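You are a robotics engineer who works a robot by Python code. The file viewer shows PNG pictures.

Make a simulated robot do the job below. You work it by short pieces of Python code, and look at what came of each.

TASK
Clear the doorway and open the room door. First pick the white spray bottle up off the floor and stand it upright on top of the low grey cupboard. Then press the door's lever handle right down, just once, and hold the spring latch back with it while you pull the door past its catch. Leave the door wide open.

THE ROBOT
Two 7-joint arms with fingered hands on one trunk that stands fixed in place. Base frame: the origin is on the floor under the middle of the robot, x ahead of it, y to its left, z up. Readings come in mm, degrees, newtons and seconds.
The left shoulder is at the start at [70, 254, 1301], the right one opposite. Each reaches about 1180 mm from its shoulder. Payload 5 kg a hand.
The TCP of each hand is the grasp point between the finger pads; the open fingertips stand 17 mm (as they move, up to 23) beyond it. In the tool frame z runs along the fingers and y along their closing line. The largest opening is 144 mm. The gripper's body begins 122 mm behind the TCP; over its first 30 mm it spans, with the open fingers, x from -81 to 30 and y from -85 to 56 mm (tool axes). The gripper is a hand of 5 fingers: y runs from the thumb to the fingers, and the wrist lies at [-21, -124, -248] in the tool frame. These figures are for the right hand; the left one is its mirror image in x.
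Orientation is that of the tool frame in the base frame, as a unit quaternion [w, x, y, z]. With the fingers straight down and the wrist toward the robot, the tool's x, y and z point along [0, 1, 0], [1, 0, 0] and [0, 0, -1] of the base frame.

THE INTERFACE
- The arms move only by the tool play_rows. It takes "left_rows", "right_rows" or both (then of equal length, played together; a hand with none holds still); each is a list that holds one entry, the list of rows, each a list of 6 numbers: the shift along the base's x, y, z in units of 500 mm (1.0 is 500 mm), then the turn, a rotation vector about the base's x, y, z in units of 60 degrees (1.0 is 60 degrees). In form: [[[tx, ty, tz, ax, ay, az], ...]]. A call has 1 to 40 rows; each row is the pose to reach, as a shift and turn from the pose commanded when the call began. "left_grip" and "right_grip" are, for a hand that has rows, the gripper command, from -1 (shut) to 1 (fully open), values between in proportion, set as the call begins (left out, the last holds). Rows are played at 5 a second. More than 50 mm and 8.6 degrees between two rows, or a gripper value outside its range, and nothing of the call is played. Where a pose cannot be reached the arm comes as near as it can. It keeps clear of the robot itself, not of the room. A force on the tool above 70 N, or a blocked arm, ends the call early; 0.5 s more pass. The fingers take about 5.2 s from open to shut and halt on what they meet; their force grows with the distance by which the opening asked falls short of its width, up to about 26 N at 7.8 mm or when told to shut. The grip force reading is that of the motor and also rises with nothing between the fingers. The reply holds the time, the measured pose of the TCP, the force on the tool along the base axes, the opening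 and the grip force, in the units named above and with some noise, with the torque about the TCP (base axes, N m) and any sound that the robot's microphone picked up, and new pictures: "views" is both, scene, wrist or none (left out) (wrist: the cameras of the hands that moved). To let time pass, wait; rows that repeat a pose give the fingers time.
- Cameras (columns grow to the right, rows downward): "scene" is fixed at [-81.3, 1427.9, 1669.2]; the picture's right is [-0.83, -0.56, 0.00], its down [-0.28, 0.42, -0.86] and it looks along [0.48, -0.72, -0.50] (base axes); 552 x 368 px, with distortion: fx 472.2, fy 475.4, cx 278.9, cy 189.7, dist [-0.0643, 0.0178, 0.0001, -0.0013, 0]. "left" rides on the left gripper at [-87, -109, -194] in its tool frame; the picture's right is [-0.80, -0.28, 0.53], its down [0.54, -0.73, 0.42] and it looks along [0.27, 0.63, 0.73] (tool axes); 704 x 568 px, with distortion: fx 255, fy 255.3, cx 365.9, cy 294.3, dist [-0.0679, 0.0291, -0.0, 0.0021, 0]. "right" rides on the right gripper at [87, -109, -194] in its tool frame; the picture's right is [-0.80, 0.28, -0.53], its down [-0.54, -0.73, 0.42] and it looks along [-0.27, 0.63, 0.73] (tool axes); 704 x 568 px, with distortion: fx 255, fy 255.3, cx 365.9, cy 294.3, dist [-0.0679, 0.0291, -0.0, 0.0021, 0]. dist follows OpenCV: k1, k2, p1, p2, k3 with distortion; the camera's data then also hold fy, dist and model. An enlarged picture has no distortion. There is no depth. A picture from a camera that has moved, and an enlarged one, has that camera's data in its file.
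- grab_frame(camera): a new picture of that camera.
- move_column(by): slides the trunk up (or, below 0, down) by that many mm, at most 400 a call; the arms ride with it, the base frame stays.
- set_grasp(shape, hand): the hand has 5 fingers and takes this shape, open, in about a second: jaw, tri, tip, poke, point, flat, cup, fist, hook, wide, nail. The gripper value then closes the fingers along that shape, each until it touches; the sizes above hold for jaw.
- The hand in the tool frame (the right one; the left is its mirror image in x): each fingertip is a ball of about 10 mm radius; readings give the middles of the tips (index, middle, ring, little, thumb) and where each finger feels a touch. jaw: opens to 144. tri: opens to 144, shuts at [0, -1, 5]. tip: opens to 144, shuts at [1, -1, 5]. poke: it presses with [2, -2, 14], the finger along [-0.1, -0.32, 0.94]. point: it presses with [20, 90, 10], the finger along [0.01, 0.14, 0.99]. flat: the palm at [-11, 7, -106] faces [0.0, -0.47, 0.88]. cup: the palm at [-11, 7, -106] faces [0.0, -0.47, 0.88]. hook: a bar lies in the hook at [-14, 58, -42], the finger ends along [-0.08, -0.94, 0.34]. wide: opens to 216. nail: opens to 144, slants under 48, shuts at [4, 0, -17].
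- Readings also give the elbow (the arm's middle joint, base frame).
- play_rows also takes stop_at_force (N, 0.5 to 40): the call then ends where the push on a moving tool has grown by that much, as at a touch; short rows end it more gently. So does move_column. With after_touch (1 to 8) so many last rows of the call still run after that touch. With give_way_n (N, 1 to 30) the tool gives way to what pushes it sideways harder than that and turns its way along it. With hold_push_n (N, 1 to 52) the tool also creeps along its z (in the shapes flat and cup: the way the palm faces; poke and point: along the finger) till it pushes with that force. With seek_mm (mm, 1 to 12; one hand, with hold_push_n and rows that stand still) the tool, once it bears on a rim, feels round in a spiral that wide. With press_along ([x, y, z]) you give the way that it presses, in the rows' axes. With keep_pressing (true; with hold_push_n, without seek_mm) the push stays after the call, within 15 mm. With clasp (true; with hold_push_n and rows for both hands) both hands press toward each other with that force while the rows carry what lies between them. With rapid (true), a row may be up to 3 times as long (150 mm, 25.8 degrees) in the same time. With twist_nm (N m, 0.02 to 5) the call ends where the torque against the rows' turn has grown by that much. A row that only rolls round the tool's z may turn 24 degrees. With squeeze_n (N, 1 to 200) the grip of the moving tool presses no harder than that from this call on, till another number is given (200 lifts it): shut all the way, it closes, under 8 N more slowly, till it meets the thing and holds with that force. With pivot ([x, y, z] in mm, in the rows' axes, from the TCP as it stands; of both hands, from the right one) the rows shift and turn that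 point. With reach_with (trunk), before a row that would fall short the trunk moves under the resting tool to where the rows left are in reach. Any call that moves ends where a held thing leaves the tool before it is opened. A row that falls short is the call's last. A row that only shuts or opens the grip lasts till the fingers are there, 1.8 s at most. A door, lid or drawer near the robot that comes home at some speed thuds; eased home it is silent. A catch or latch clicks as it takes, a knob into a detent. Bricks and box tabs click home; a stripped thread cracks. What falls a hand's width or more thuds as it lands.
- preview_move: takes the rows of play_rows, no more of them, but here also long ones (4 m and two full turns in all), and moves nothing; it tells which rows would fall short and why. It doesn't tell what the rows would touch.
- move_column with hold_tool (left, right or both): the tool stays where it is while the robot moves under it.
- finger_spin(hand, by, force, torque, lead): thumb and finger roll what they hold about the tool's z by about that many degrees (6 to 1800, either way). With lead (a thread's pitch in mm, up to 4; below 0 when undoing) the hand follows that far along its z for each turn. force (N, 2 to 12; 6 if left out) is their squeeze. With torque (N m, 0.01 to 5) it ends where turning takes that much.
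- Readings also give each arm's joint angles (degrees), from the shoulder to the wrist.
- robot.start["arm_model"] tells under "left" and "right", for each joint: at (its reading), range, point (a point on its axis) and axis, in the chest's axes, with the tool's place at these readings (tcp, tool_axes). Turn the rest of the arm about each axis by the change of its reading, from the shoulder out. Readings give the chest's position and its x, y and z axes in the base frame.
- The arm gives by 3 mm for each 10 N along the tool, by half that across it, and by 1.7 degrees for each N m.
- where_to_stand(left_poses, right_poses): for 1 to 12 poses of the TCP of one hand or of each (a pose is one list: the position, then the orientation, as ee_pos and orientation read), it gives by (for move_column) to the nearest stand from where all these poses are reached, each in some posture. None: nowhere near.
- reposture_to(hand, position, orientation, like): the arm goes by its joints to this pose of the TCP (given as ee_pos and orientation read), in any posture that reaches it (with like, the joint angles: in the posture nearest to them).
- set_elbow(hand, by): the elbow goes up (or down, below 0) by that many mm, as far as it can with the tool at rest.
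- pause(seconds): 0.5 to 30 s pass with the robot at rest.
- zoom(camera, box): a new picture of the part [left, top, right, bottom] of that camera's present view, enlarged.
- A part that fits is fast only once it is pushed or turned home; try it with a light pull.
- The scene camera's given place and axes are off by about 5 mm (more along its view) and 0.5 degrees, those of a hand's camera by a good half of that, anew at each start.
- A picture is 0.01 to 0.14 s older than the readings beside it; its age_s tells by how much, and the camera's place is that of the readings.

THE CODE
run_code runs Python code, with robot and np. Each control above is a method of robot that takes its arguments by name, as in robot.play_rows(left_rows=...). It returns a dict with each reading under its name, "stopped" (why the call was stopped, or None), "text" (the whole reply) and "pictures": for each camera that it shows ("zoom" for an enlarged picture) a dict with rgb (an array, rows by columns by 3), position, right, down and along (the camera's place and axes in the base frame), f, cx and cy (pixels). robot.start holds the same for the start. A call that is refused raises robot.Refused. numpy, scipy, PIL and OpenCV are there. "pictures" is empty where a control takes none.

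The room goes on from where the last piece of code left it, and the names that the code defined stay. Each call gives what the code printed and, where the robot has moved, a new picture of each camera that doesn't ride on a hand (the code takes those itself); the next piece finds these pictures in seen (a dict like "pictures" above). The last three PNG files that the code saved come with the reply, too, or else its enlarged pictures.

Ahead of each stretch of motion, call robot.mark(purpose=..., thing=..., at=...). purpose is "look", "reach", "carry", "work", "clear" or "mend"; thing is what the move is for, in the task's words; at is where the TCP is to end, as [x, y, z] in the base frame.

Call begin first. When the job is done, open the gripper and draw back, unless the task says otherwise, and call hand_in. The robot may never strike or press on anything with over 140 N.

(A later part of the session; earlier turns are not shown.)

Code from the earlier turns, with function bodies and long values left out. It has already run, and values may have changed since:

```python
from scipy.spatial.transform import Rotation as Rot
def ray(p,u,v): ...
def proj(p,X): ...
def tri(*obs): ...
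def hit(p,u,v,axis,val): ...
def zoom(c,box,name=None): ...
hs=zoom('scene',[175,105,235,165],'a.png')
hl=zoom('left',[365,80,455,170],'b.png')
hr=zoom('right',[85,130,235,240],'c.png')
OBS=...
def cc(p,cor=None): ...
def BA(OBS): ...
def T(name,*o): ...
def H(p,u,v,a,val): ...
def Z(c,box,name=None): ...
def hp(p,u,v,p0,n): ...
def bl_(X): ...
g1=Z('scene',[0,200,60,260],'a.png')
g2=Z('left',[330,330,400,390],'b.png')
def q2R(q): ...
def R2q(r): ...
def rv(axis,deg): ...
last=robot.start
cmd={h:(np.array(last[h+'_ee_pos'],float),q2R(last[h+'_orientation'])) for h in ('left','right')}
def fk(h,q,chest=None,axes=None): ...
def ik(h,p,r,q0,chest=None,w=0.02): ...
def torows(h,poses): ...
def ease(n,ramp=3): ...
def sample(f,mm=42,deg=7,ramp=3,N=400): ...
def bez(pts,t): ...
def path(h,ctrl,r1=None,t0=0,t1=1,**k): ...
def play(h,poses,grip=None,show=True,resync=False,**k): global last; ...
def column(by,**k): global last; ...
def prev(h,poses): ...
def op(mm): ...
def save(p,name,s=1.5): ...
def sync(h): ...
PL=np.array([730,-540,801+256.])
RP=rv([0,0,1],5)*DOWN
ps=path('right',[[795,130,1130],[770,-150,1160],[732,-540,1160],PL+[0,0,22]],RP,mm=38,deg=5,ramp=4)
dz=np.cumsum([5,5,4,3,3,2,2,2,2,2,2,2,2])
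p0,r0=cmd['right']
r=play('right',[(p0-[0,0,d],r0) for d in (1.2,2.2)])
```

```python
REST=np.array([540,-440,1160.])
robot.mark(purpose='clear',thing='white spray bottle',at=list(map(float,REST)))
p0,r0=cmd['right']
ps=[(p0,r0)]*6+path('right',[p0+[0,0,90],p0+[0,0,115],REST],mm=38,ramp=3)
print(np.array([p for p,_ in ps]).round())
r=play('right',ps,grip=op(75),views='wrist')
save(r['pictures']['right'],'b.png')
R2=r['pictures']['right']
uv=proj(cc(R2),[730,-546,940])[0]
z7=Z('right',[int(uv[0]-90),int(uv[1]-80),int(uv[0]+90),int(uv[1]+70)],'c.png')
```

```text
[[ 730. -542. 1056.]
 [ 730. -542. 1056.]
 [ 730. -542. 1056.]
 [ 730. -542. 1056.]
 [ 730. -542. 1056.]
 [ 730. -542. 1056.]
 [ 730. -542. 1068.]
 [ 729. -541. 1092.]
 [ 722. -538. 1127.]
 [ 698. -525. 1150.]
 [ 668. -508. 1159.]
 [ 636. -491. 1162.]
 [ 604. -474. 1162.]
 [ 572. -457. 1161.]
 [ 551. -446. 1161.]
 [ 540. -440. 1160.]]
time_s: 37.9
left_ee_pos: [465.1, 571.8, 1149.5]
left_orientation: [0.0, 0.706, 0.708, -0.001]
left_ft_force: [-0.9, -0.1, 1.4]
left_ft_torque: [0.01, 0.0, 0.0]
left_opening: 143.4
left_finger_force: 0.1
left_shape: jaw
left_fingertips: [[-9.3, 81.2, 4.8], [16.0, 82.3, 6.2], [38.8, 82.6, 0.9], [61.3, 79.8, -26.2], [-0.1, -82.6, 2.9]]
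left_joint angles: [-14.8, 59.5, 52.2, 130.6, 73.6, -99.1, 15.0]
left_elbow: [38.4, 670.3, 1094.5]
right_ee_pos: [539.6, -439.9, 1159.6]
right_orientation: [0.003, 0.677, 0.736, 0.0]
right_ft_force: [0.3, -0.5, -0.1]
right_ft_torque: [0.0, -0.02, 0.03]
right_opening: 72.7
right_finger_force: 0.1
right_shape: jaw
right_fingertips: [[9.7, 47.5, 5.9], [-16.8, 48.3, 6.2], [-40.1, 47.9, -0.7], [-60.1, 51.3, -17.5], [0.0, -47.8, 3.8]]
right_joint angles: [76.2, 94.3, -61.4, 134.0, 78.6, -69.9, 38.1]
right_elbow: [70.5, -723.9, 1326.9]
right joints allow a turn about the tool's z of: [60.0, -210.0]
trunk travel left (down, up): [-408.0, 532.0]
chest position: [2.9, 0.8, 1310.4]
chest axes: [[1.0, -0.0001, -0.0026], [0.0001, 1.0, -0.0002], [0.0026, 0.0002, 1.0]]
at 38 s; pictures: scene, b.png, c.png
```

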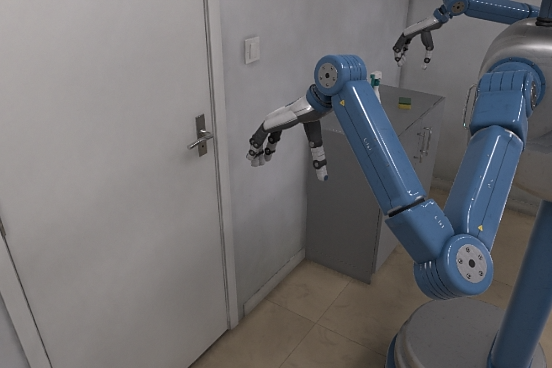

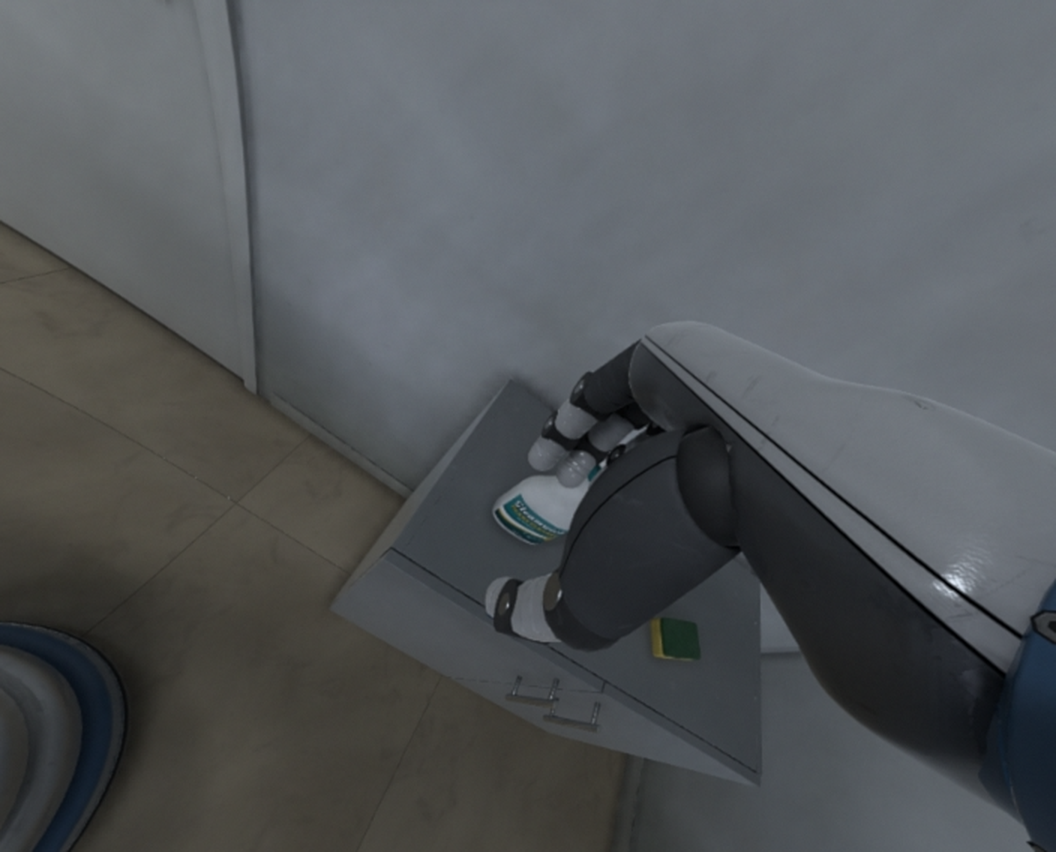

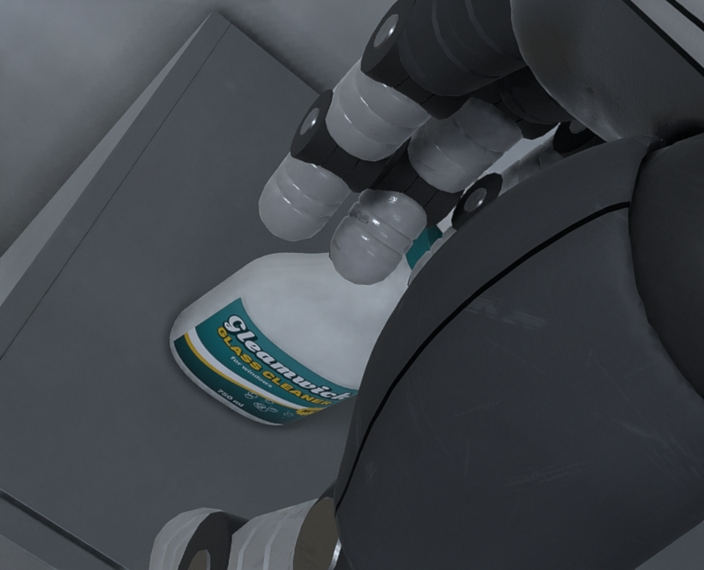

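```python
sync('left')
tip=T('tip',(hs,174,264),(hl,176,500),(hr,82,143))
kink=T('kink',(hs,254,219),(hl,291,387),(hr,234,252))
nbase=T('neck base',(hs,260,168),(hl,380,249),(hr,536,316))
T('bend',(hs,317,188),(hl,420,281),(hr,447,369))
SP=np.array([945,325.5,1020.5]); HG=np.array([997,1051,0.])
FWD=Rot.from_matrix(np.array([[0,1,0],[0,0,1],[1,0,0.]]).T)
HOOK=np.array([14,58,-42.])
def doorT(p,r,lev,th):
    a=rv([1,0,0],-lev); b=rv([0,0,1],-th)
    return HG+b.apply(SP+a.apply(p-SP)-HG), b*a*r
for tilt in (20,35,50):
    r0=rv([0,1,0],tilt)*FWD; p0=np.array([942,382,1025.])-r0.apply(HOOK)
    q=np.array(last['left_joint angles']); print('tilt',tilt)
    seq=[(0,0),(25,0),(50,0),(50,5),(25,7),(0,10),(0,20),(0,30),(0,40),(0,50),(0,60),(0,65),(0,70)]
    for lev,th in seq:
        p,r_=doorT(p0,r0,lev,th); q,e=ik('left',p,r_,q); J=fk('left',q)[2]
        print(lev,th,q.round(),round(e,1),J[3].round(),J[5].round())
    prev('left',[(p0+[-20,0,60],r0)]+[doorT(p0,r0,*s) for s in seq])
```

```text
tip (array([ 950.251,  440.944, 1017.786]), [0.3, 0.7, 0.4])
kink (array([ 941.609,  386.65 , 1026.423]), [1.2, 1.6, 0.9])
neck base (array([ 992.682,  326.15 , 1020.795]), [1.4, 1.1, 0.8])
bend (array([ 950.97 ,  327.406, 1020.948]), [0.8, 0.8, 0.3])
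tilt 20
0 0 [ 20.  18.  -7.  78.  33.  10. -14.] 0.0 [253. 396. 906.] [686. 389. 924.]
25 0 [19.  9.  0. 78. 41. 10. -8.] 0.0 [253. 323. 887.] [686. 343. 906.]
50 0 [20. -4. 10. 79. 47.  5. -4.] 0.0 [258. 227. 884.] [686. 293. 910.]
50 5 [11.  0.  9. 90. 51. -1. -1.] 0.0 [195. 259. 860.] [621. 323. 910.]
25 7 [ 9. 19. -3. 90. 45.  8. -0.] 0.0 [169. 399. 878.] [602. 386. 906.]
0 10 [  7.  35. -11.  93.  37.  14.  -2.] 0.0 [146. 512. 930.] [576. 453. 924.]
0 20 [ -8.  52. -11. 100.  38.  27.  11.] 0.0 [  63.  618. 1019.] [478. 536. 924.]
0 30 [-26.  67.  -5.  99.  37.  47.  23.] 0.0 [  17.  680. 1129.] [397. 634. 924.]
0 40 [-45.  73.   8.  91.  31.  67.  35.] 0.0 [  -1.  701. 1197.] [333. 744. 924.]
0 50 [-49.  77.   7.  75.  26.  90.  44.] 0.0 [  12.  707. 1218.] [290. 864. 924.]
0 60 [-18.  70.  -7.  45.  11. 114.  62.] 0.0 [  49.  691. 1149.] [268. 990. 924.]
0 65 [-22.  67.   8.  41.   0. 115.  69.] 38.7 [  35.  685. 1137.] [ 235. 1021.  951.]
0 70 [-25.  70.  10.  38.   0. 115.  69.] 82.3 [  32.  693. 1157.] [ 205. 1048.  980.]
left hand would fall short: row 13, 14 (row 13: joint 6 at its end (1 is at the shoulder); short by 50.0 mm and 5.0 degrees; no clear posture reaches the last pose from here; with reach_with the robot looks for a place from which the rows are in reach)
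left fingertips at the last pose, as now bent (base frame): [[345.0, 817.0, 1031.0], [369.0, 824.0, 1032.0], [389.0, 837.0, 1035.0], [400.0, 868.0, 1041.0], [334.0, 874.0, 878.0]]
tilt 35
0 0 [ 19.   9.   7.  88.  32. -18. -24.] 0.0 [253. 329. 888.] [668. 389. 994.]
25 0 [ 19.   2.  13.  87.  39. -19. -14.] 0.0 [255. 276. 882.] [668. 372. 969.]
50 0 [ 20.  -6.  19.  86.  44. -21.  -4.] 0.0 [262. 213. 886.] [668. 346. 955.]
50 5 [ 13.  -2.  18.  95.  51. -27.  -4.] 0.0 [206. 243. 864.] [608. 378. 955.]
25 7 [  9.  10.  11.  98.  53. -23. -17.] 0.0 [175. 340. 864.] [588. 417. 969.]
0 10 [  5.  25.   4. 102.  55. -18. -28.] 0.0 [137. 450. 893.] [559. 456. 994.]
0 20 [ -6.  23.  20. 108.  90. -34. -59.] 0.0 [ 53. 448. 886.] [462. 542. 994.]
0 30 [-13.  24.  34. 107. 109. -54. -71.] 0.0 [ -1. 462. 898.] [382. 642. 994.]
0 40 [-17.  29.  44.  97. 122. -74. -77.] 0.0 [-25. 501. 926.] [320. 755. 994.]
0 50 [-17.  38.  49.  80. 130. -94. -83.] 0.0 [-16. 560. 969.] [279. 877. 994.]
0 60 [ -13.   53.   43.   52.  137. -115.  -94.] 0.0 [  34.  639. 1050.] [ 260. 1005.  994.]
0 65 [ -21.   70.   14.   39.  164. -115. -112.] 22.0 [  44.  694. 1159.] [ 243. 1049. 1010.]
0 70 [ -24.   74.   12.   35.  164. -115. -117.] 64.6 [  47.  702. 1185.] [ 220. 1073. 1042.]
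left hand would fall short: row 13, 14 (row 13: joint 6 at its end (1 is at the shoulder); short by 24.0 mm and 2.0 degrees; no clear posture reaches the last pose from here; with reach_with the robot looks for a place from which the rows are in reach)
left fingertips at the last pose, as now bent (base frame): [[345.0, 817.0, 1017.0], [369.0, 824.0, 1018.0], [389.0, 836.0, 1022.0], [402.0, 865.0, 1035.0], [321.0, 910.0, 884.0]]
tilt 50
0 0 [ 22.  12.   5.  94.  17. -40.  -5.] 0.0 [270. 355. 902.] [ 670.  389. 1066.]
25 0 [ 21.   8.  10.  91.  30. -39.   2.] 0.0 [267. 326. 894.] [ 670.  402. 1035.]
50 0 [ 21.   4.  15.  88.  42. -38.   9.] 0.0 [266. 290. 889.] [ 670.  401. 1001.]
50 5 [ 14.   7.  15.  96.  51. -42.   7.] 0.0 [216. 321. 872.] [ 614.  432. 1001.]
25 7 [ 12.  15.  11. 101.  45. -43.  -3.] 0.0 [195. 379. 879.] [ 593.  447. 1035.]
0 10 [  8.  23.   8. 108.  39. -42. -14.] 0.0 [163. 440. 893.] [ 560.  456. 1066.]
0 20 [ -6.  31.  19. 114.  68. -44. -31.] 0.0 [ 59. 500. 914.] [ 463.  541. 1066.]
0 30 [-14.  30.  35. 112.  93. -58. -52.] 0.0 [ -2. 503. 922.] [ 383.  642. 1066.]
0 40 [-18.  33.  47. 103. 108. -77. -65.] 0.0 [-27. 526. 943.] [ 321.  754. 1066.]
0 50 [-19.  40.  53.  86. 118. -95. -76.] 0.0 [-21. 575. 984.] [ 280.  876. 1066.]
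0 60 [ -14.   53.   51.   60.  121. -114.  -90.] 0.0 [  24.  640. 1053.] [ 260. 1004. 1066.]
0 65 [ -20.   74.   13.   38.  154. -115. -115.] 0.1 [  59.  704. 1189.] [ 259. 1068. 1066.]
0 70 [ -15.   81.   -9.   31.  164. -115. -126.] 38.1 [  80.  713. 1230.] [ 242. 1092. 1094.]
left hand would fall short: row 14 (row 14: joint 6 at its end (1 is at the shoulder); short by 49.0 mm and 5.0 degrees; no clear posture reaches the last pose from here; it does with the tool turned by [28.0, 10.0, 0.0] degrees about the base axes; with reach_with the robot looks for a place from which the rows are in reach)
left fingertips at the last pose, as now bent (base frame): [[343.0, 821.0, 1004.0], [367.0, 828.0, 1004.0], [388.0, 839.0, 1010.0], [402.0, 864.0, 1028.0], [309.0, 943.0, 900.0]]
at 38 s; pictures: scene
```

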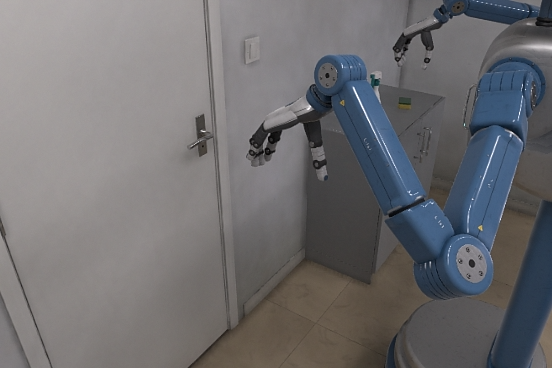

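```python
r0=rv([0,1,0],30)*FWD; p0=np.array([942,382,1025.])-r0.apply(HOOK)
robot.mark(purpose='reach',thing="door's lever handle",at=list(map(float,p0)))
last=robot.set_grasp(shape='hook',hand='left'); print(last['text'])
k1=Z('scene',[230,90,340,180],'a.png')
k2=Z('left',[220,170,480,400],'b.png')
sync('left')
pc,rc=cmd['left']
print(proj(cc(k1),pc+rc.apply(HOOK)),proj(cc(k2),pc+rc.apply(HOOK)))
print(proj(cc(k1),pc+rc.apply(last['left_fingertips'])),proj(cc(k2),pc+rc.apply(last['left_fingertips'])))
```

```text
time_s: 39.5
left_ee_pos: [464.9, 571.8, 1149.6]
left_orientation: [0.0, 0.706, 0.708, 0.0]
left_ft_force: [-0.7, 0.1, 0.0]
left_ft_torque: [-0.01, 0.0, -0.01]
left_opening: 39.8
left_finger_force: 0.0
left_shape: hook
left_fingertips: [[-11.7, 47.9, -22.1], [13.9, 54.1, -12.9], [40.1, 50.2, -18.2], [67.7, 35.0, -39.4], [-69.6, 68.8, -60.4]]
left_joint angles: [-14.8, 59.5, 52.2, 130.6, 73.6, -99.1, 15.1]
left_elbow: [38.4, 670.3, 1094.5]
right_ee_pos: [540.0, -440.2, 1159.8]
right_orientation: [0.003, 0.677, 0.736, 0.0]
right_ft_force: [0.8, 0.6, 0.2]
right_ft_torque: [0.0, 0.01, -0.03]
right_opening: 72.7
right_finger_force: 0.0
right_shape: jaw
right_fingertips: [[9.7, 47.5, 5.9], [-16.8, 48.3, 6.2], [-40.1, 47.9, -0.7], [-60.1, 51.3, -17.5], [0.0, -47.8, 3.8]]
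right_joint angles: [76.2, 94.2, -61.4, 134.0, 78.6, -69.9, 38.1]
right_elbow: [72.1, -723.1, 1324.8]
trunk travel left (down, up): [-408.0, 532.0]
chest position: [2.9, 0.7, 1310.4]
chest axes: [[1.0, 0.0, -0.0026], [0.0, 1.0, -0.0002], [0.0026, 0.0002, 1.0]]
[[209.286 229.598]] [[273.633 306.557]]
[[248.344 249.073]
 [215.264 276.06 ]
 [194.682 286.012]
 [187.552 276.991]
 [273.321 150.537]] [[359.115 311.302]
 [320.916 342.009]
 [268.429 376.236]
 [187.14  423.437]
 [411.343 133.055]]
at 40 s; pictures: scene, a.png, b.png
```

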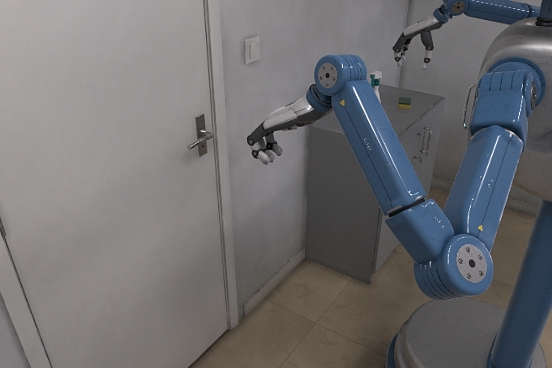

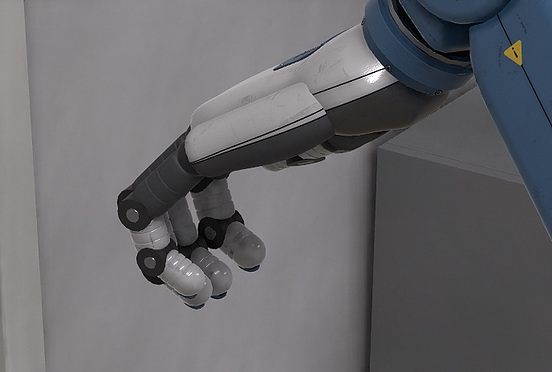

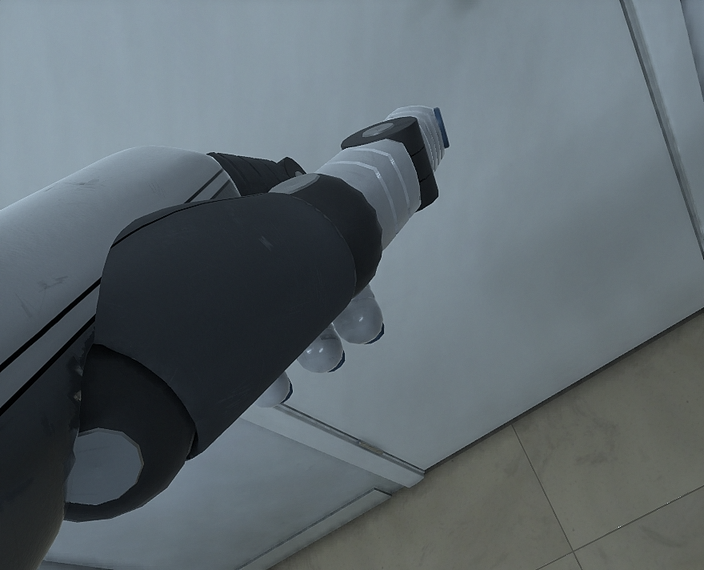

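```python
def intool(p,u,v,x):
    X=hp(p,u,v,pc+rc.apply([x,0,0]),rc.apply([1,0,0])); return rc.inv().apply(X-pc)
print('little PIP',intool(k1,133,215,75),'DIP',intool(k1,150,262,77),'tip',intool(k1,191,281,67.7),'MCP',intool(k1,192,155,63))
print('index DIP',intool(k1,210,234,-2),'tip',intool(k1,250,252,-11.7), 'PIP', intool(k1,197,181,-2))
print('middle DIP',intool(k1,176,258,24))
```

```text
little PIP [ 75.     66.421 -72.111] DIP [ 77.     53.925 -47.389] tip [ 67.7    32.606 -37.717] MCP [  63.      34.003 -111.398]
index DIP [ -2.     68.857 -30.354] tip [-11.7    46.655 -20.662] PIP [ -2.     77.856 -62.293]
middle DIP [ 24.     75.112 -23.167]
at 40 s; pictures: none, as the robot has not moved
```

```python
RH=rv([1,0,0],-9)*rv([0,1,0],24)*FWD
SEAT=np.array([-11.7,57,-55.8])
PH=np.array([942,381,1026.])-RH.apply(SEAT); print(PH)
tipsH=np.array(last['left_fingertips'])
print(PH+RH.apply(tipsH))
preH=PH+[-22,0,66]
robot.mark(purpose='reach',thing="door's lever handle",at=list(map(float,PH)))
ps=path('left',[[640,470,1120],preH+[-110,10,15],preH],RH,t1=0.92,mm=42,deg=7)
print(len(ps)); print(np.array([p+r_.apply(tipsH[1]) for p,r_ in ps]).round())
prev('left',ps)
r=play('left',ps,views='wrist')
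L3=r['pictures']['left']; save(L3,'a.png')
uv=proj(cc(L3),[960,370,1020])[0]; print(uv)
m1=Z('left',[int(uv[0]-110),int(uv[1]-90),int(uv[0]+110),int(uv[1]+90)],'b.png')
m2=Z('scene',[165,95,255,165],'c.png')
```

```text
[969.792 380.86  950.322]
[[ 969.085  377.555 1004.251]
 [ 980.012  403.141 1002.144]
 [ 973.584  428.798  996.656]
 [ 948.034  455.235  987.14 ]
 [ 942.597  325.792 1047.553]]
16
[[ 530.  579. 1161.]
 [ 553.  567. 1157.]
 [ 586.  548. 1152.]
 [ 619.  531. 1146.]
 [ 652.  514. 1141.]
 [ 684.  499. 1136.]
 [ 714.  484. 1130.]
 [ 742.  471. 1125.]
 [ 769.  459. 1118.]
 [ 795.  448. 1111.]
 [ 823.  437. 1103.]
 [ 853.  426. 1094.]
 [ 885.  417. 1085.]
 [ 920.  409. 1075.]
 [ 945.  405. 1070.]
 [ 958.  403. 1068.]]
every row is in reach
left fingertips at the last pose, as now bent (base frame): [[947.0, 378.0, 1071.0], [957.0, 403.0, 1069.0], [951.0, 428.0, 1063.0], [926.0, 454.0, 1054.0], [920.0, 325.0, 1114.0]]
time_s: 43.9
left_ee_pos: [947.5, 380.4, 1017.2]
left_orientation: [0.428, 0.563, 0.621, 0.336]
left_ft_force: [0.2, 0.2, 0.5]
left_ft_torque: [-0.02, -0.03, 0.0]
left_opening: 39.8
left_finger_force: 0.1
left_shape: hook
left_fingertips: [[-10.8, 46.9, -22.4], [14.3, 51.3, -14.0], [40.4, 43.9, -22.1], [66.4, 30.0, -42.7], [-69.8, 68.1, -59.2]]
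left_joint angles: [18.7, 17.5, -0.4, 90.2, -3.5, -6.3, 29.6]
left_elbow: [244.2, 396.6, 898.7]
right_ee_pos: [539.8, -440.3, 1159.7]
right_orientation: [0.003, 0.677, 0.736, 0.0]
right_ft_force: [0.3, -0.6, -0.2]
right_ft_torque: [-0.01, -0.05, 0.01]
right_opening: 72.7
right_finger_force: 0.0
right_shape: jaw
right_fingertips: [[9.7, 47.5, 5.9], [-16.8, 48.3, 6.2], [-40.1, 47.9, -0.7], [-60.1, 51.3, -17.5], [0.0, -47.8, 3.8]]
right_joint angles: [76.3, 94.4, -61.2, 134.2, 78.7, -70.0, 38.1]
right_elbow: [69.3, -723.8, 1325.5]
left joints allow a turn about the tool's z of: [290.0, -30.0]
trunk travel left (down, up): [-408.0, 532.0]
chest position: [5.9, -2.6, 1309.8]
chest axes: [[1.0, 0.0, -0.0041], [0.0001, 1.0, 0.0011], [0.0041, -0.0011, 1.0]]
[382.547 343.161]
at 44 s; pictures: scene, a.png, b.png, c.png
```

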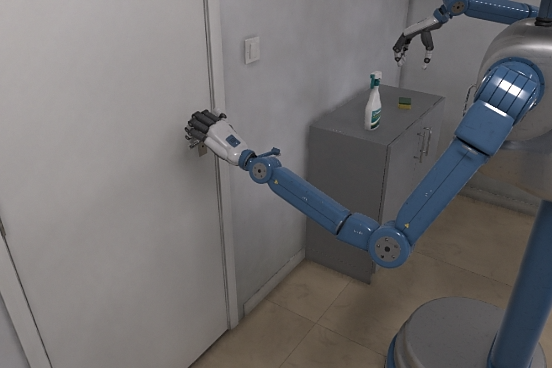

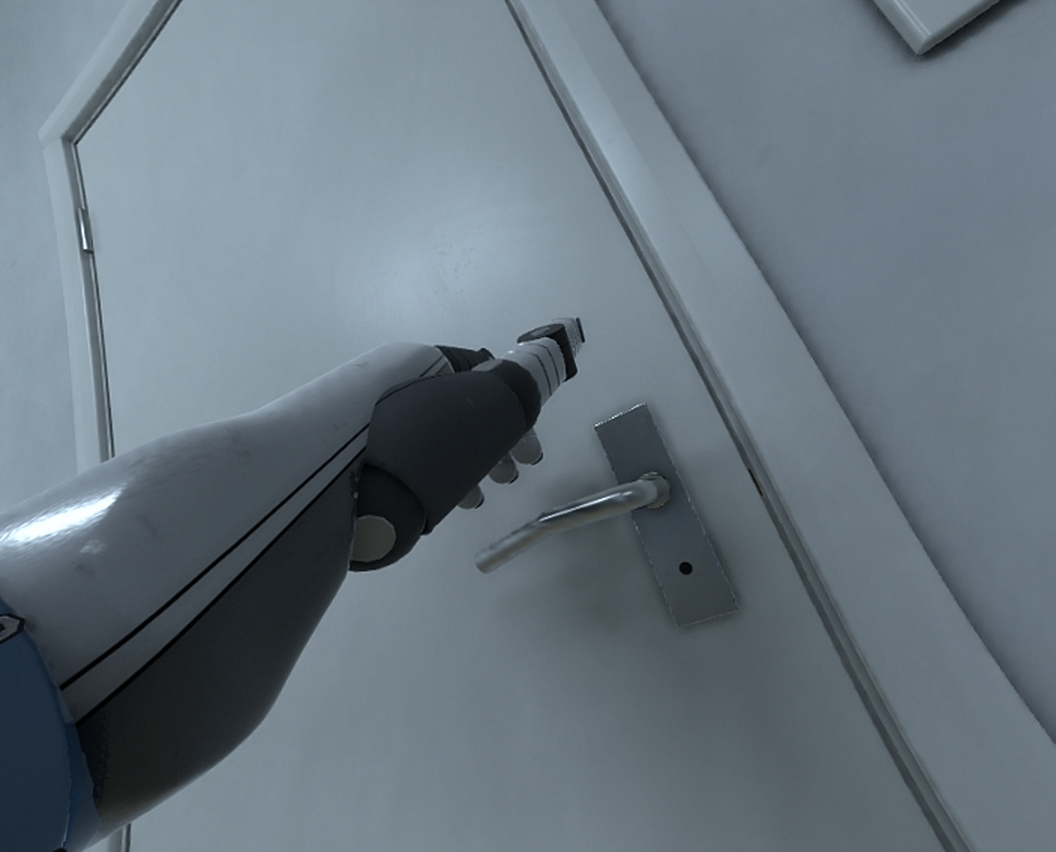

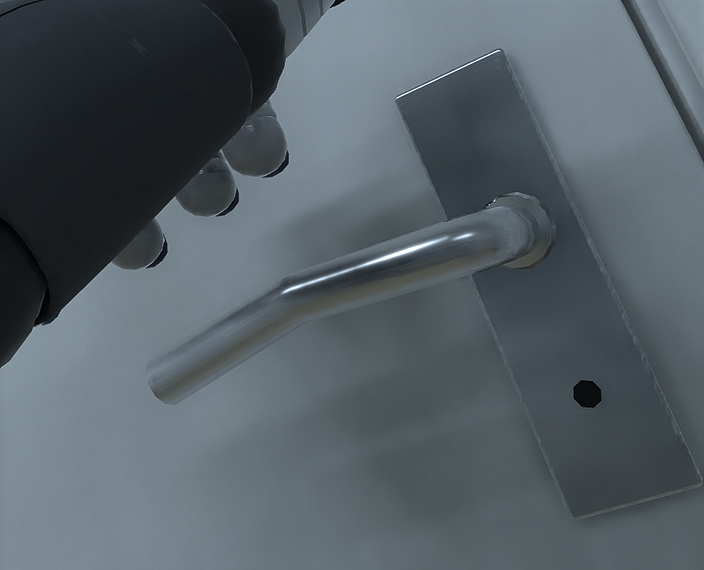

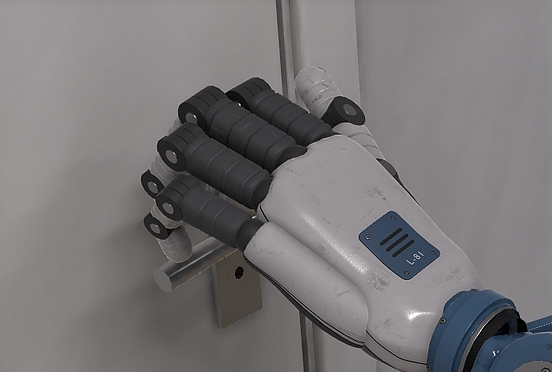

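```python
OBS['key'][0].append((m1,587.5,394)); OBS['TL'][0].append((m1,396,98)); OBS['TR'][0].append((m1,502,49)); OBS['BL'][0].append((m1,573,517)); OBS['BR'][0].append((m1,701,483))
OBS['tip']=([(hs,174,264),(hl,176,500),(hr,82,143),(m1,162,382)],None)
P=BA(OBS)
kink=T('kink',(hs,254,219),(hl,291,387),(hr,234,252),(m1,293,300))
nbase=T('neck base',(hs,260,168),(hl,380,249),(hr,536,316),(m1,518,231))
print('rose',H(m1,520,230.5,0,996))
print('door edge',H(m1,624,0,0,1003),H(m1,704,157,0,1003))
h3=Z('left',[20,110,100,190],'a.png')
h4=Z('left',[470,290,540,350],'b.png')
print(proj(cc(h3),[[997,1051,z] for z in (1700,1750,1800)]))
```

```text
cost 16.768331309832593 121
S [-2.541  1.111 -4.186  0.025 -0.289 -0.208]
L [-1.542 -2.081  2.407  0.306  0.336  0.018]
R [ 0.128  1.886  7.652 -0.19   0.184  0.103]
nozzle [769.083 219.41  257.384] [1.195 1.171 1.692]
seamf [785.171 211.789 268.577] [1.218 1.178 1.679]
seamb [844.211 183.819 265.667] [1.327 1.217 1.685]
key [999.693 323.805 963.177] [1.381 1.323 1.316]
TL [1000.984  343.355 1077.235] [1.31  1.404 1.19 ]
TR [1001.478  303.373 1077.252] [1.342 1.349 1.17 ]
BR [1001.448  303.636  929.099] [1.429 1.283 1.349]
BL [1001.225  343.873  929.135] [1.376 1.332 1.366]
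cross [684.242  -6.59    0.047] [1.7   1.713 0.956]
cupback [ 986.401 -397.417   -0.055] [2.125 2.252 0.98 ]
cupfront [ 586.289 -398.781   -0.107] [2.122 2.213 0.974]
cupjoint [ 684.668 -396.027    0.108] [2.152 2.309 0.975]
dot [721.778 -28.572  -0.172] [1.73  1.753 0.958]
tip [ 952.152  439.831 1015.018] [1.112 1.495 1.301]
kink (array([ 943.938,  384.94 , 1023.348]), [0.7, 1.5, 1.4, 1.0])
neck base (array([ 994.675,  323.881, 1018.062]), [1.5, 0.5, 1.5, 1.5])
rose [ 996.     321.861 1018.009]
door edge [1003.     260.965 1075.057] [1003.     261.199 1018.33 ]
[[311.885 512.398]
 [303.542 405.296]
 [295.493 301.963]]
at 44 s; pictures: a.png, b.png
```

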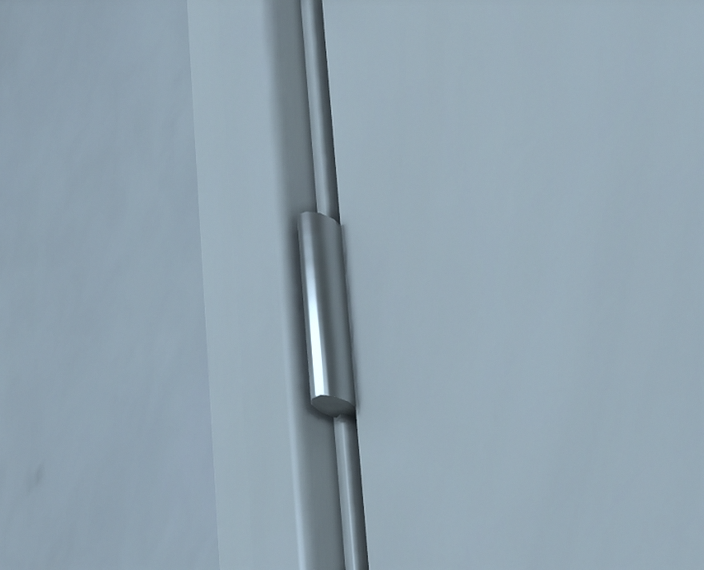

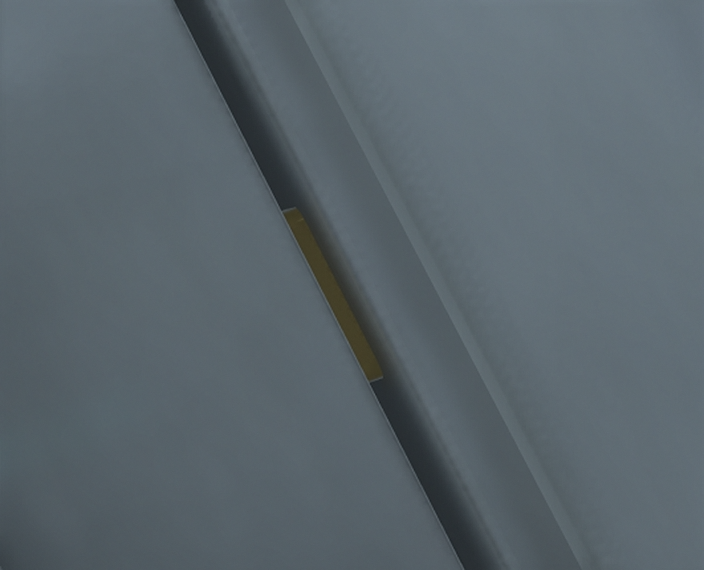

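```python
A=[];b=[]
for p,u,v in [(g1,62,216),(g2,217,183),(h3,334,405)]:
    o,d=ray(cc(p),u,v); n=np.array([-d[1],d[0]]); n/=np.linalg.norm(n); A.append(n); b.append(n@o[:2])
hx=np.linalg.lstsq(np.array(A),np.array(b),rcond=None)[0]; print('hinge',hx,np.array(A)@hx-b)
SP=np.array([945,323.3,1018.]); HG=np.array([hx[0],hx[1],0])
sync('left')
PH=np.array([946,379.5,1023.5])-RH.apply(SEAT)
ps=path('left',[PH+[5,0,60],PH+[5,0,48],PH+[4,0,25],PH],RH,mm=16,ramp=3)
print(np.array([p-PH for p,_ in ps]).round(1))
def brief(r,h='left'):
    print('\n'.join(l for l in r['text'].split('\n') if not l.startswith(('right' if h=='left' else 'left','trunk','chest'))))
r=play('left',ps,views='wrist',show=False); brief(r)
L4=r['pictures']['left']; save(L4,'a.png')
m3=Z('left',[230,180,450,360],'b.png')
m4=Z('scene',[165,105,255,175],'c.png')
```

```text
hinge [1001.144 1045.346] [ 0.864 -1.802  1.575]
[[-21.8   0.9  67.9]
 [-13.1   0.6  64.3]
 [ -2.2   0.2  55.4]
 [  2.7   0.1  42.3]
 [  3.1   0.   28.1]
 [  1.9   0.   14. ]
 [  0.7   0.    4.7]
 [  0.    0.    0. ]]
time_s: 45.8
left_ee_pos: [972.9, 380.9, 947.3]
left_orientation: [0.43, 0.561, 0.621, 0.339]
left_ft_force: [1.7, 0.5, 0.9]
left_ft_torque: [0.09, 0.06, -0.07]
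left_opening: 39.8
left_finger_force: 0.0
left_shape: hook
left_fingertips: [[-10.8, 46.9, -22.4], [14.3, 51.3, -14.0], [39.3, 44.9, -21.6], [66.5, 31.6, -42.5], [-69.8, 68.1, -59.2]]
left_touch: [-, -, [42.9, 63.4, -45.1], -, -]
left_joint angles: [20.5, 14.2, 0.4, 78.7, -4.8, 3.8, 27.6]
left_elbow: [261.3, 370.2, 894.9]
left joints allow a turn about the tool's z of: [290.0, -30.0]
at 46 s; pictures: scene, a.png, b.png, c.png
```

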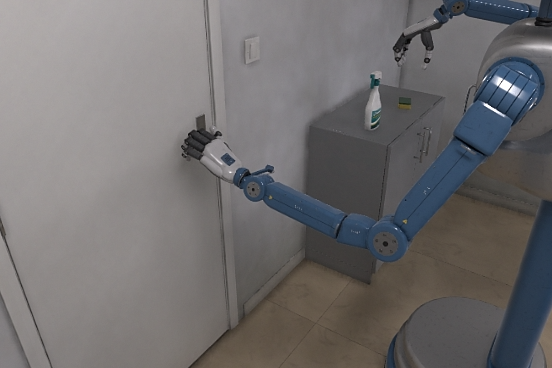

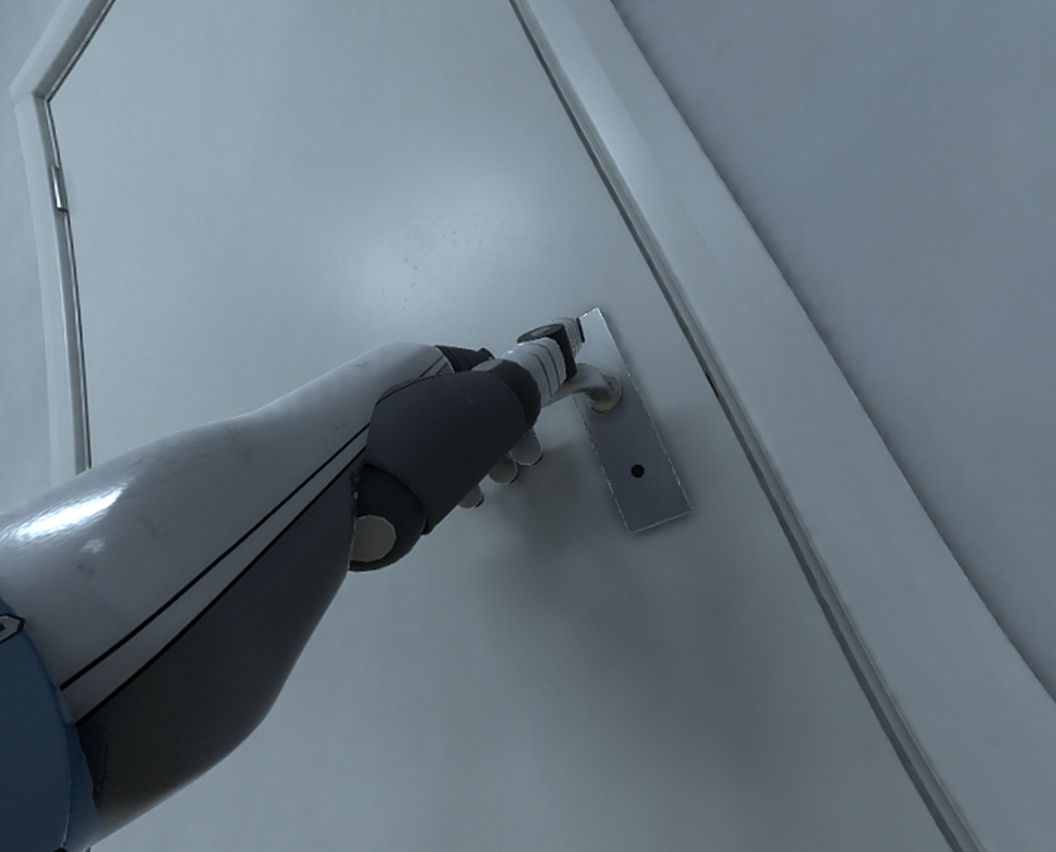

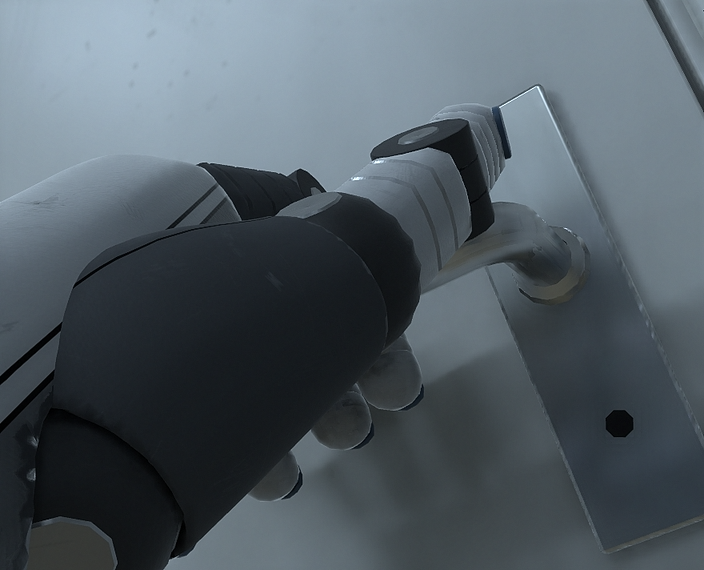

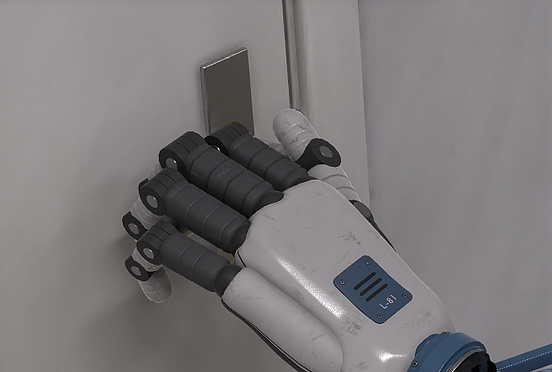

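```python
sync('left'); PG,RGp=cmd['left']
robot.mark(purpose='work',thing="door's lever handle",at=list(map(float,doorT(PG,RGp,45,0)[0])))
def spin_torque(r,th=0):
    F=np.array(r['left_ft_force']); Tq=np.array(r['left_ft_torque']); p=np.array(r['left_ee_pos'])
    b=rv([0,0,1],-th); sp=HG+b.apply(SP-HG)
    return 'torque about spindle',b.inv().apply(Tq+np.cross((p-sp)/1000,F)),'F door frame',b.inv().apply(F)
ps=[doorT(PG,RGp,a,0) for a in (2,5,8,11,14,17,20,23,25)]
r=play('left',ps,stop_at_force=35,views='wrist',show=False); brief(r); print(spin_torque(r))
save(r['pictures']['left'],'a.png')
Lx=r['pictures']['left']; uv=proj(cc(Lx),[1005,262,1018])[0]
m5=Z('left',[int(uv[0]-35),int(uv[1]-30),int(uv[0]+35),int(uv[1]+30)],'b.png')
m6=Z('scene',[165,115,255,185],'c.png')
```

```text
time_s: 48.1
left_ee_pos: [974.0, 344.9, 930.6]
left_orientation: [0.542, 0.456, 0.679, 0.195]
left_ft_force: [1.1, 1.2, 1.6]
left_ft_torque: [0.07, 0.1, -0.15]
left_opening: 39.8
left_finger_force: 0.1
left_shape: hook
left_fingertips: [[-10.8, 46.9, -22.4], [14.3, 51.3, -14.0], [39.9, 44.0, -21.7], [66.5, 31.6, -42.5], [-69.8, 68.1, -59.2]]
left_touch: [-, -, [43.1, 63.7, -47.8], -, -]
left_joint angles: [20.2, 5.5, 6.1, 77.3, 3.2, 3.0, 34.6]
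left_elbow: [264.4, 300.2, 886.7]
left joints allow a turn about the tool's z of: [280.0, -20.0]
('torque about spindle', array([ 0.209, -0.043, -0.139]), 'F door frame', array([1.1, 1.2, 1.6]))
at 48 s; pictures: scene, a.png, b.png, c.png
```

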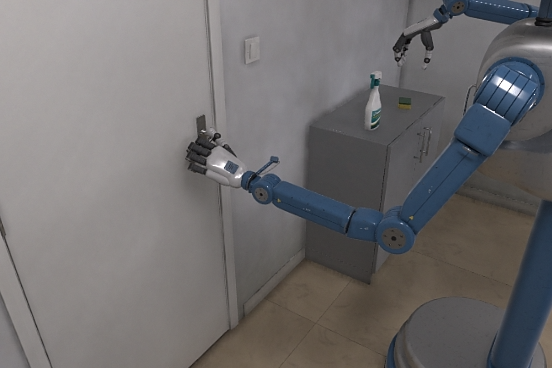

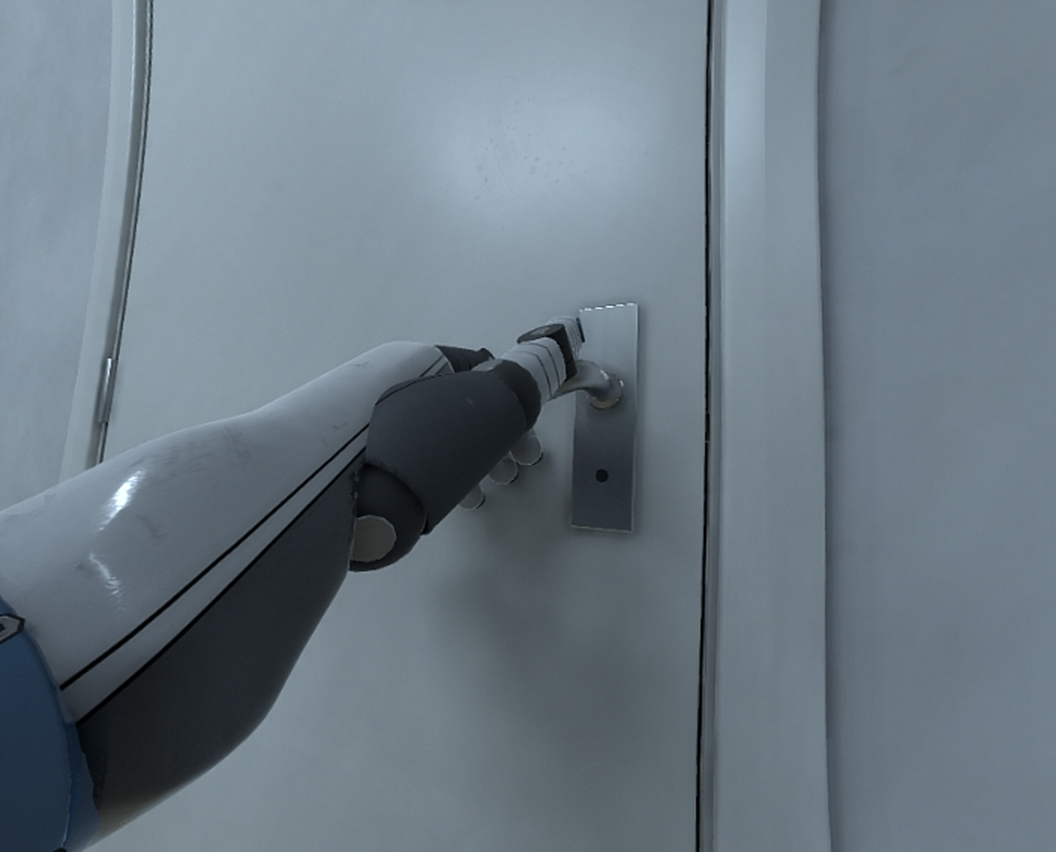

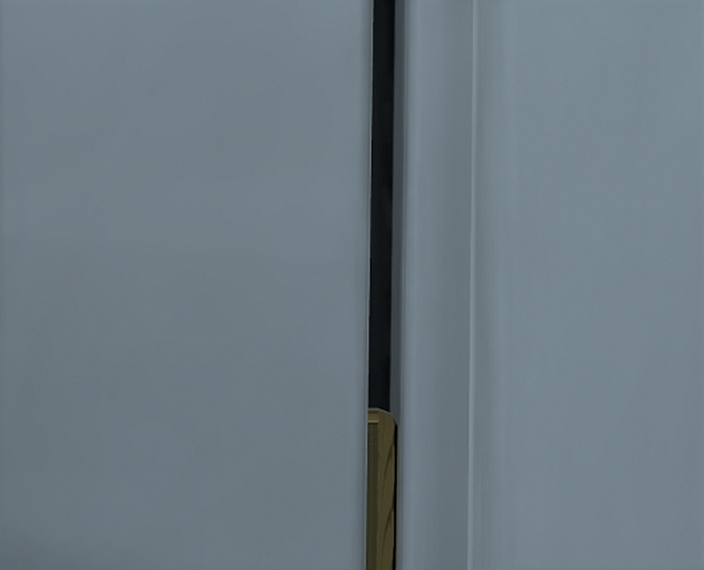

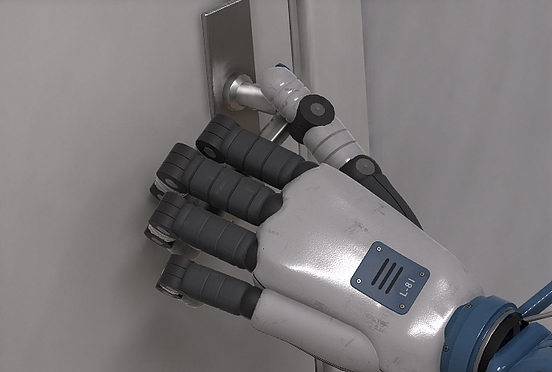

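```python
ps=[doorT(PG,RGp,a,0) for a in np.arange(27,66,2.)]
r=play('left',ps,stop_at_force=8,views='wrist',show=False); brief(r); print(spin_torque(r))
lev=-np.degrees((q2R(r['left_orientation'])*RGp.inv()).as_rotvec()); print(lev)
save(r['pictures']['left'],'a.png')
Lx=r['pictures']['left']; uv=proj(cc(Lx),[1015,262,1000])[0]
m5=Z('left',[int(uv[0]-35),int(uv[1]-30),int(uv[0]+35),int(uv[1]+30)],'b.png')
m6=Z('scene',[165,115,255,195],'c.png')
```

```text
time_s: 51.0
left_ee_pos: [973.8, 317.7, 931.5]
left_orientation: [0.612, 0.365, 0.697, 0.078]
left_ft_force: [0.6, 3.9, 3.0]
left_ft_torque: [0.11, -0.07, -0.36]
left_opening: 39.8
left_finger_force: 0.1
left_shape: hook
left_fingertips: [[-10.8, 46.9, -22.4], [14.3, 51.3, -14.0], [39.3, 42.9, -21.8], [66.5, 31.6, -42.5], [-69.8, 68.1, -59.2]]
left_touch: [-, -, [45.3, 67.3, -56.6], -, [-57.6, 42.1, -63.6]]
left_joint angles: [20.5, -0.2, 9.5, 77.6, 9.9, 0.9, 40.3]
left_elbow: [265.6, 259.2, 882.4]
left joints allow a turn about the tool's z of: [280.0, -10.0]
stopped in row 12 (left hand): the force on the tool changed by as much as was asked; the commanded pose now lies on the row's line, as far along as the tool got
('torque about spindle', array([ 0.431, -0.208, -0.244]), 'F door frame', array([0.6, 3.9, 3. ]))
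[43.957  0.043  1.125]
at 51 s; pictures: scene, a.png, b.png, c.png
```

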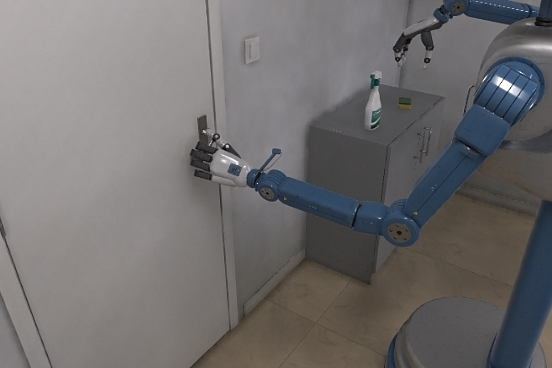

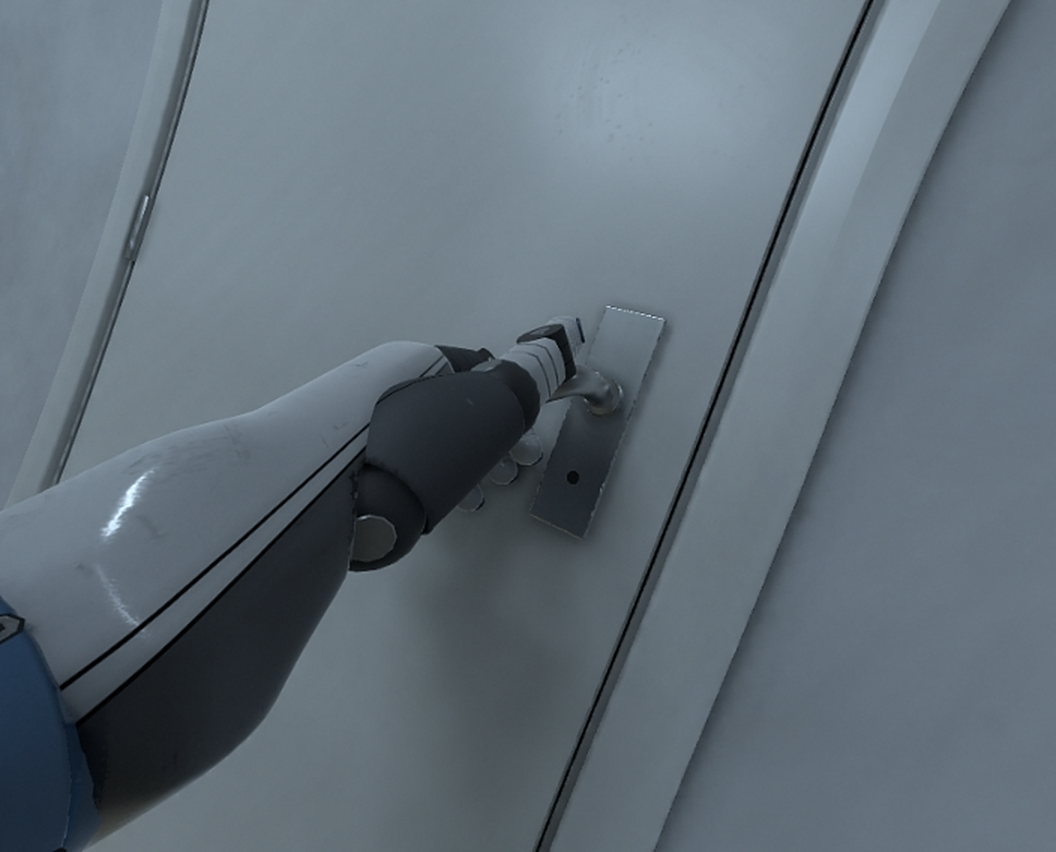

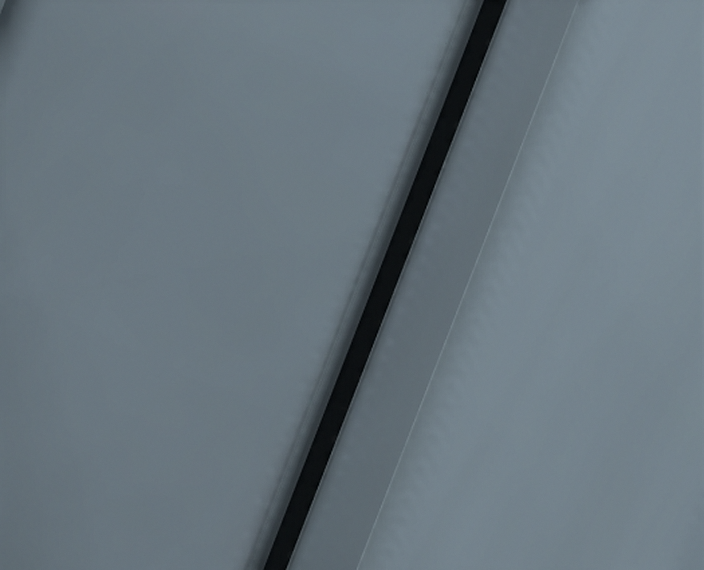

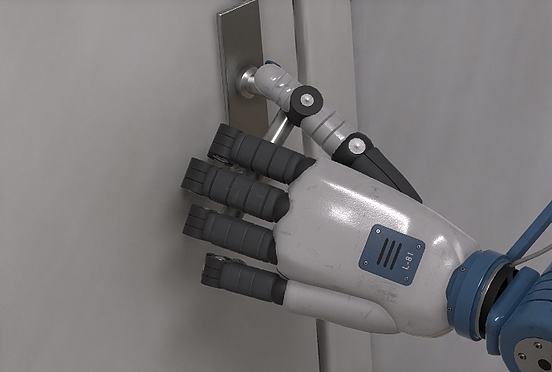

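```python
def keyhole_door(th_guess=0):
    Lx=robot.grab_frame(camera='left')['pictures']['left']; Lx['cam']='L'
    X=HG+rv([0,0,1],-th_guess).apply(P['key']-HG)
    uv=proj(cc(Lx),X)[0]
    z=Z('left',[int(uv[0]-40),int(uv[1]-70),int(uv[0]+70),int(uv[1]+30)],'a.png')
    g=z['rgb'].astype(float).mean(2); u0=proj(cc(z),X)[0]
    yy,xx=np.mgrid[:g.shape[0],:g.shape[1]]
    m=(g<25)&(np.hypot(xx-u0[0],yy-u0[1])<90)
    u=np.array([xx[m].mean(),yy[m].mean()])
    ths=np.arange(th_guess-3,th_guess+3,.02)
    e=[np.linalg.norm(proj(cc(z),HG+rv([0,0,1],-t).apply(P['key']-HG))[0]-u) for t in ths]
    return ths[np.argmin(e)],min(e),u,u0
print(keyhole_door())
p1,r1=cmd['left']
ps=[doorT(p1,r1,a,0) for a in (1.2,2.2)]
r=play('left',ps,show=False); brief(r); print(spin_torque(r))
print(-np.degrees((q2R(r['left_orientation'])*RGp.inv()).as_rotvec()))
m7=Z('scene',[165,115,255,195],'c.png')
```

```text
(np.float64(0.5800000000000032), np.float64(0.20558534584589933), array([253.465, 398.603]), array([265.893, 399.152]))
time_s: 51.9
left_ee_pos: [975.6, 314.7, 931.8]
left_orientation: [0.618, 0.354, 0.699, 0.067]
left_ft_force: [1.3, 5.8, 5.8]
left_ft_torque: [0.33, 0.04, -0.45]
left_opening: 40.1
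left_finger_force: 0.0
left_shape: hook
left_fingertips: [[-10.8, 46.9, -22.4], [14.3, 51.3, -14.0], [40.4, 44.5, -23.6], [66.5, 31.6, -42.5], [-69.5, 67.4, -59.2]]
left_touch: [-, -, [43.1, 70.1, -58.8], -, [-58.9, 41.9, -63.8]]
left_joint angles: [20.6, -1.0, 10.1, 77.6, 10.4, 0.5, 40.7]
left_elbow: [264.4, 252.2, 884.0]
left joints allow a turn about the tool's z of: [290.0, -10.0]
('torque about spindle', array([ 0.78 , -0.25 , -0.261]), 'F door frame', array([1.3, 5.8, 5.8]))
[45.876  0.093  0.987]
at 52 s; pictures: scene, a.png, c.png
```

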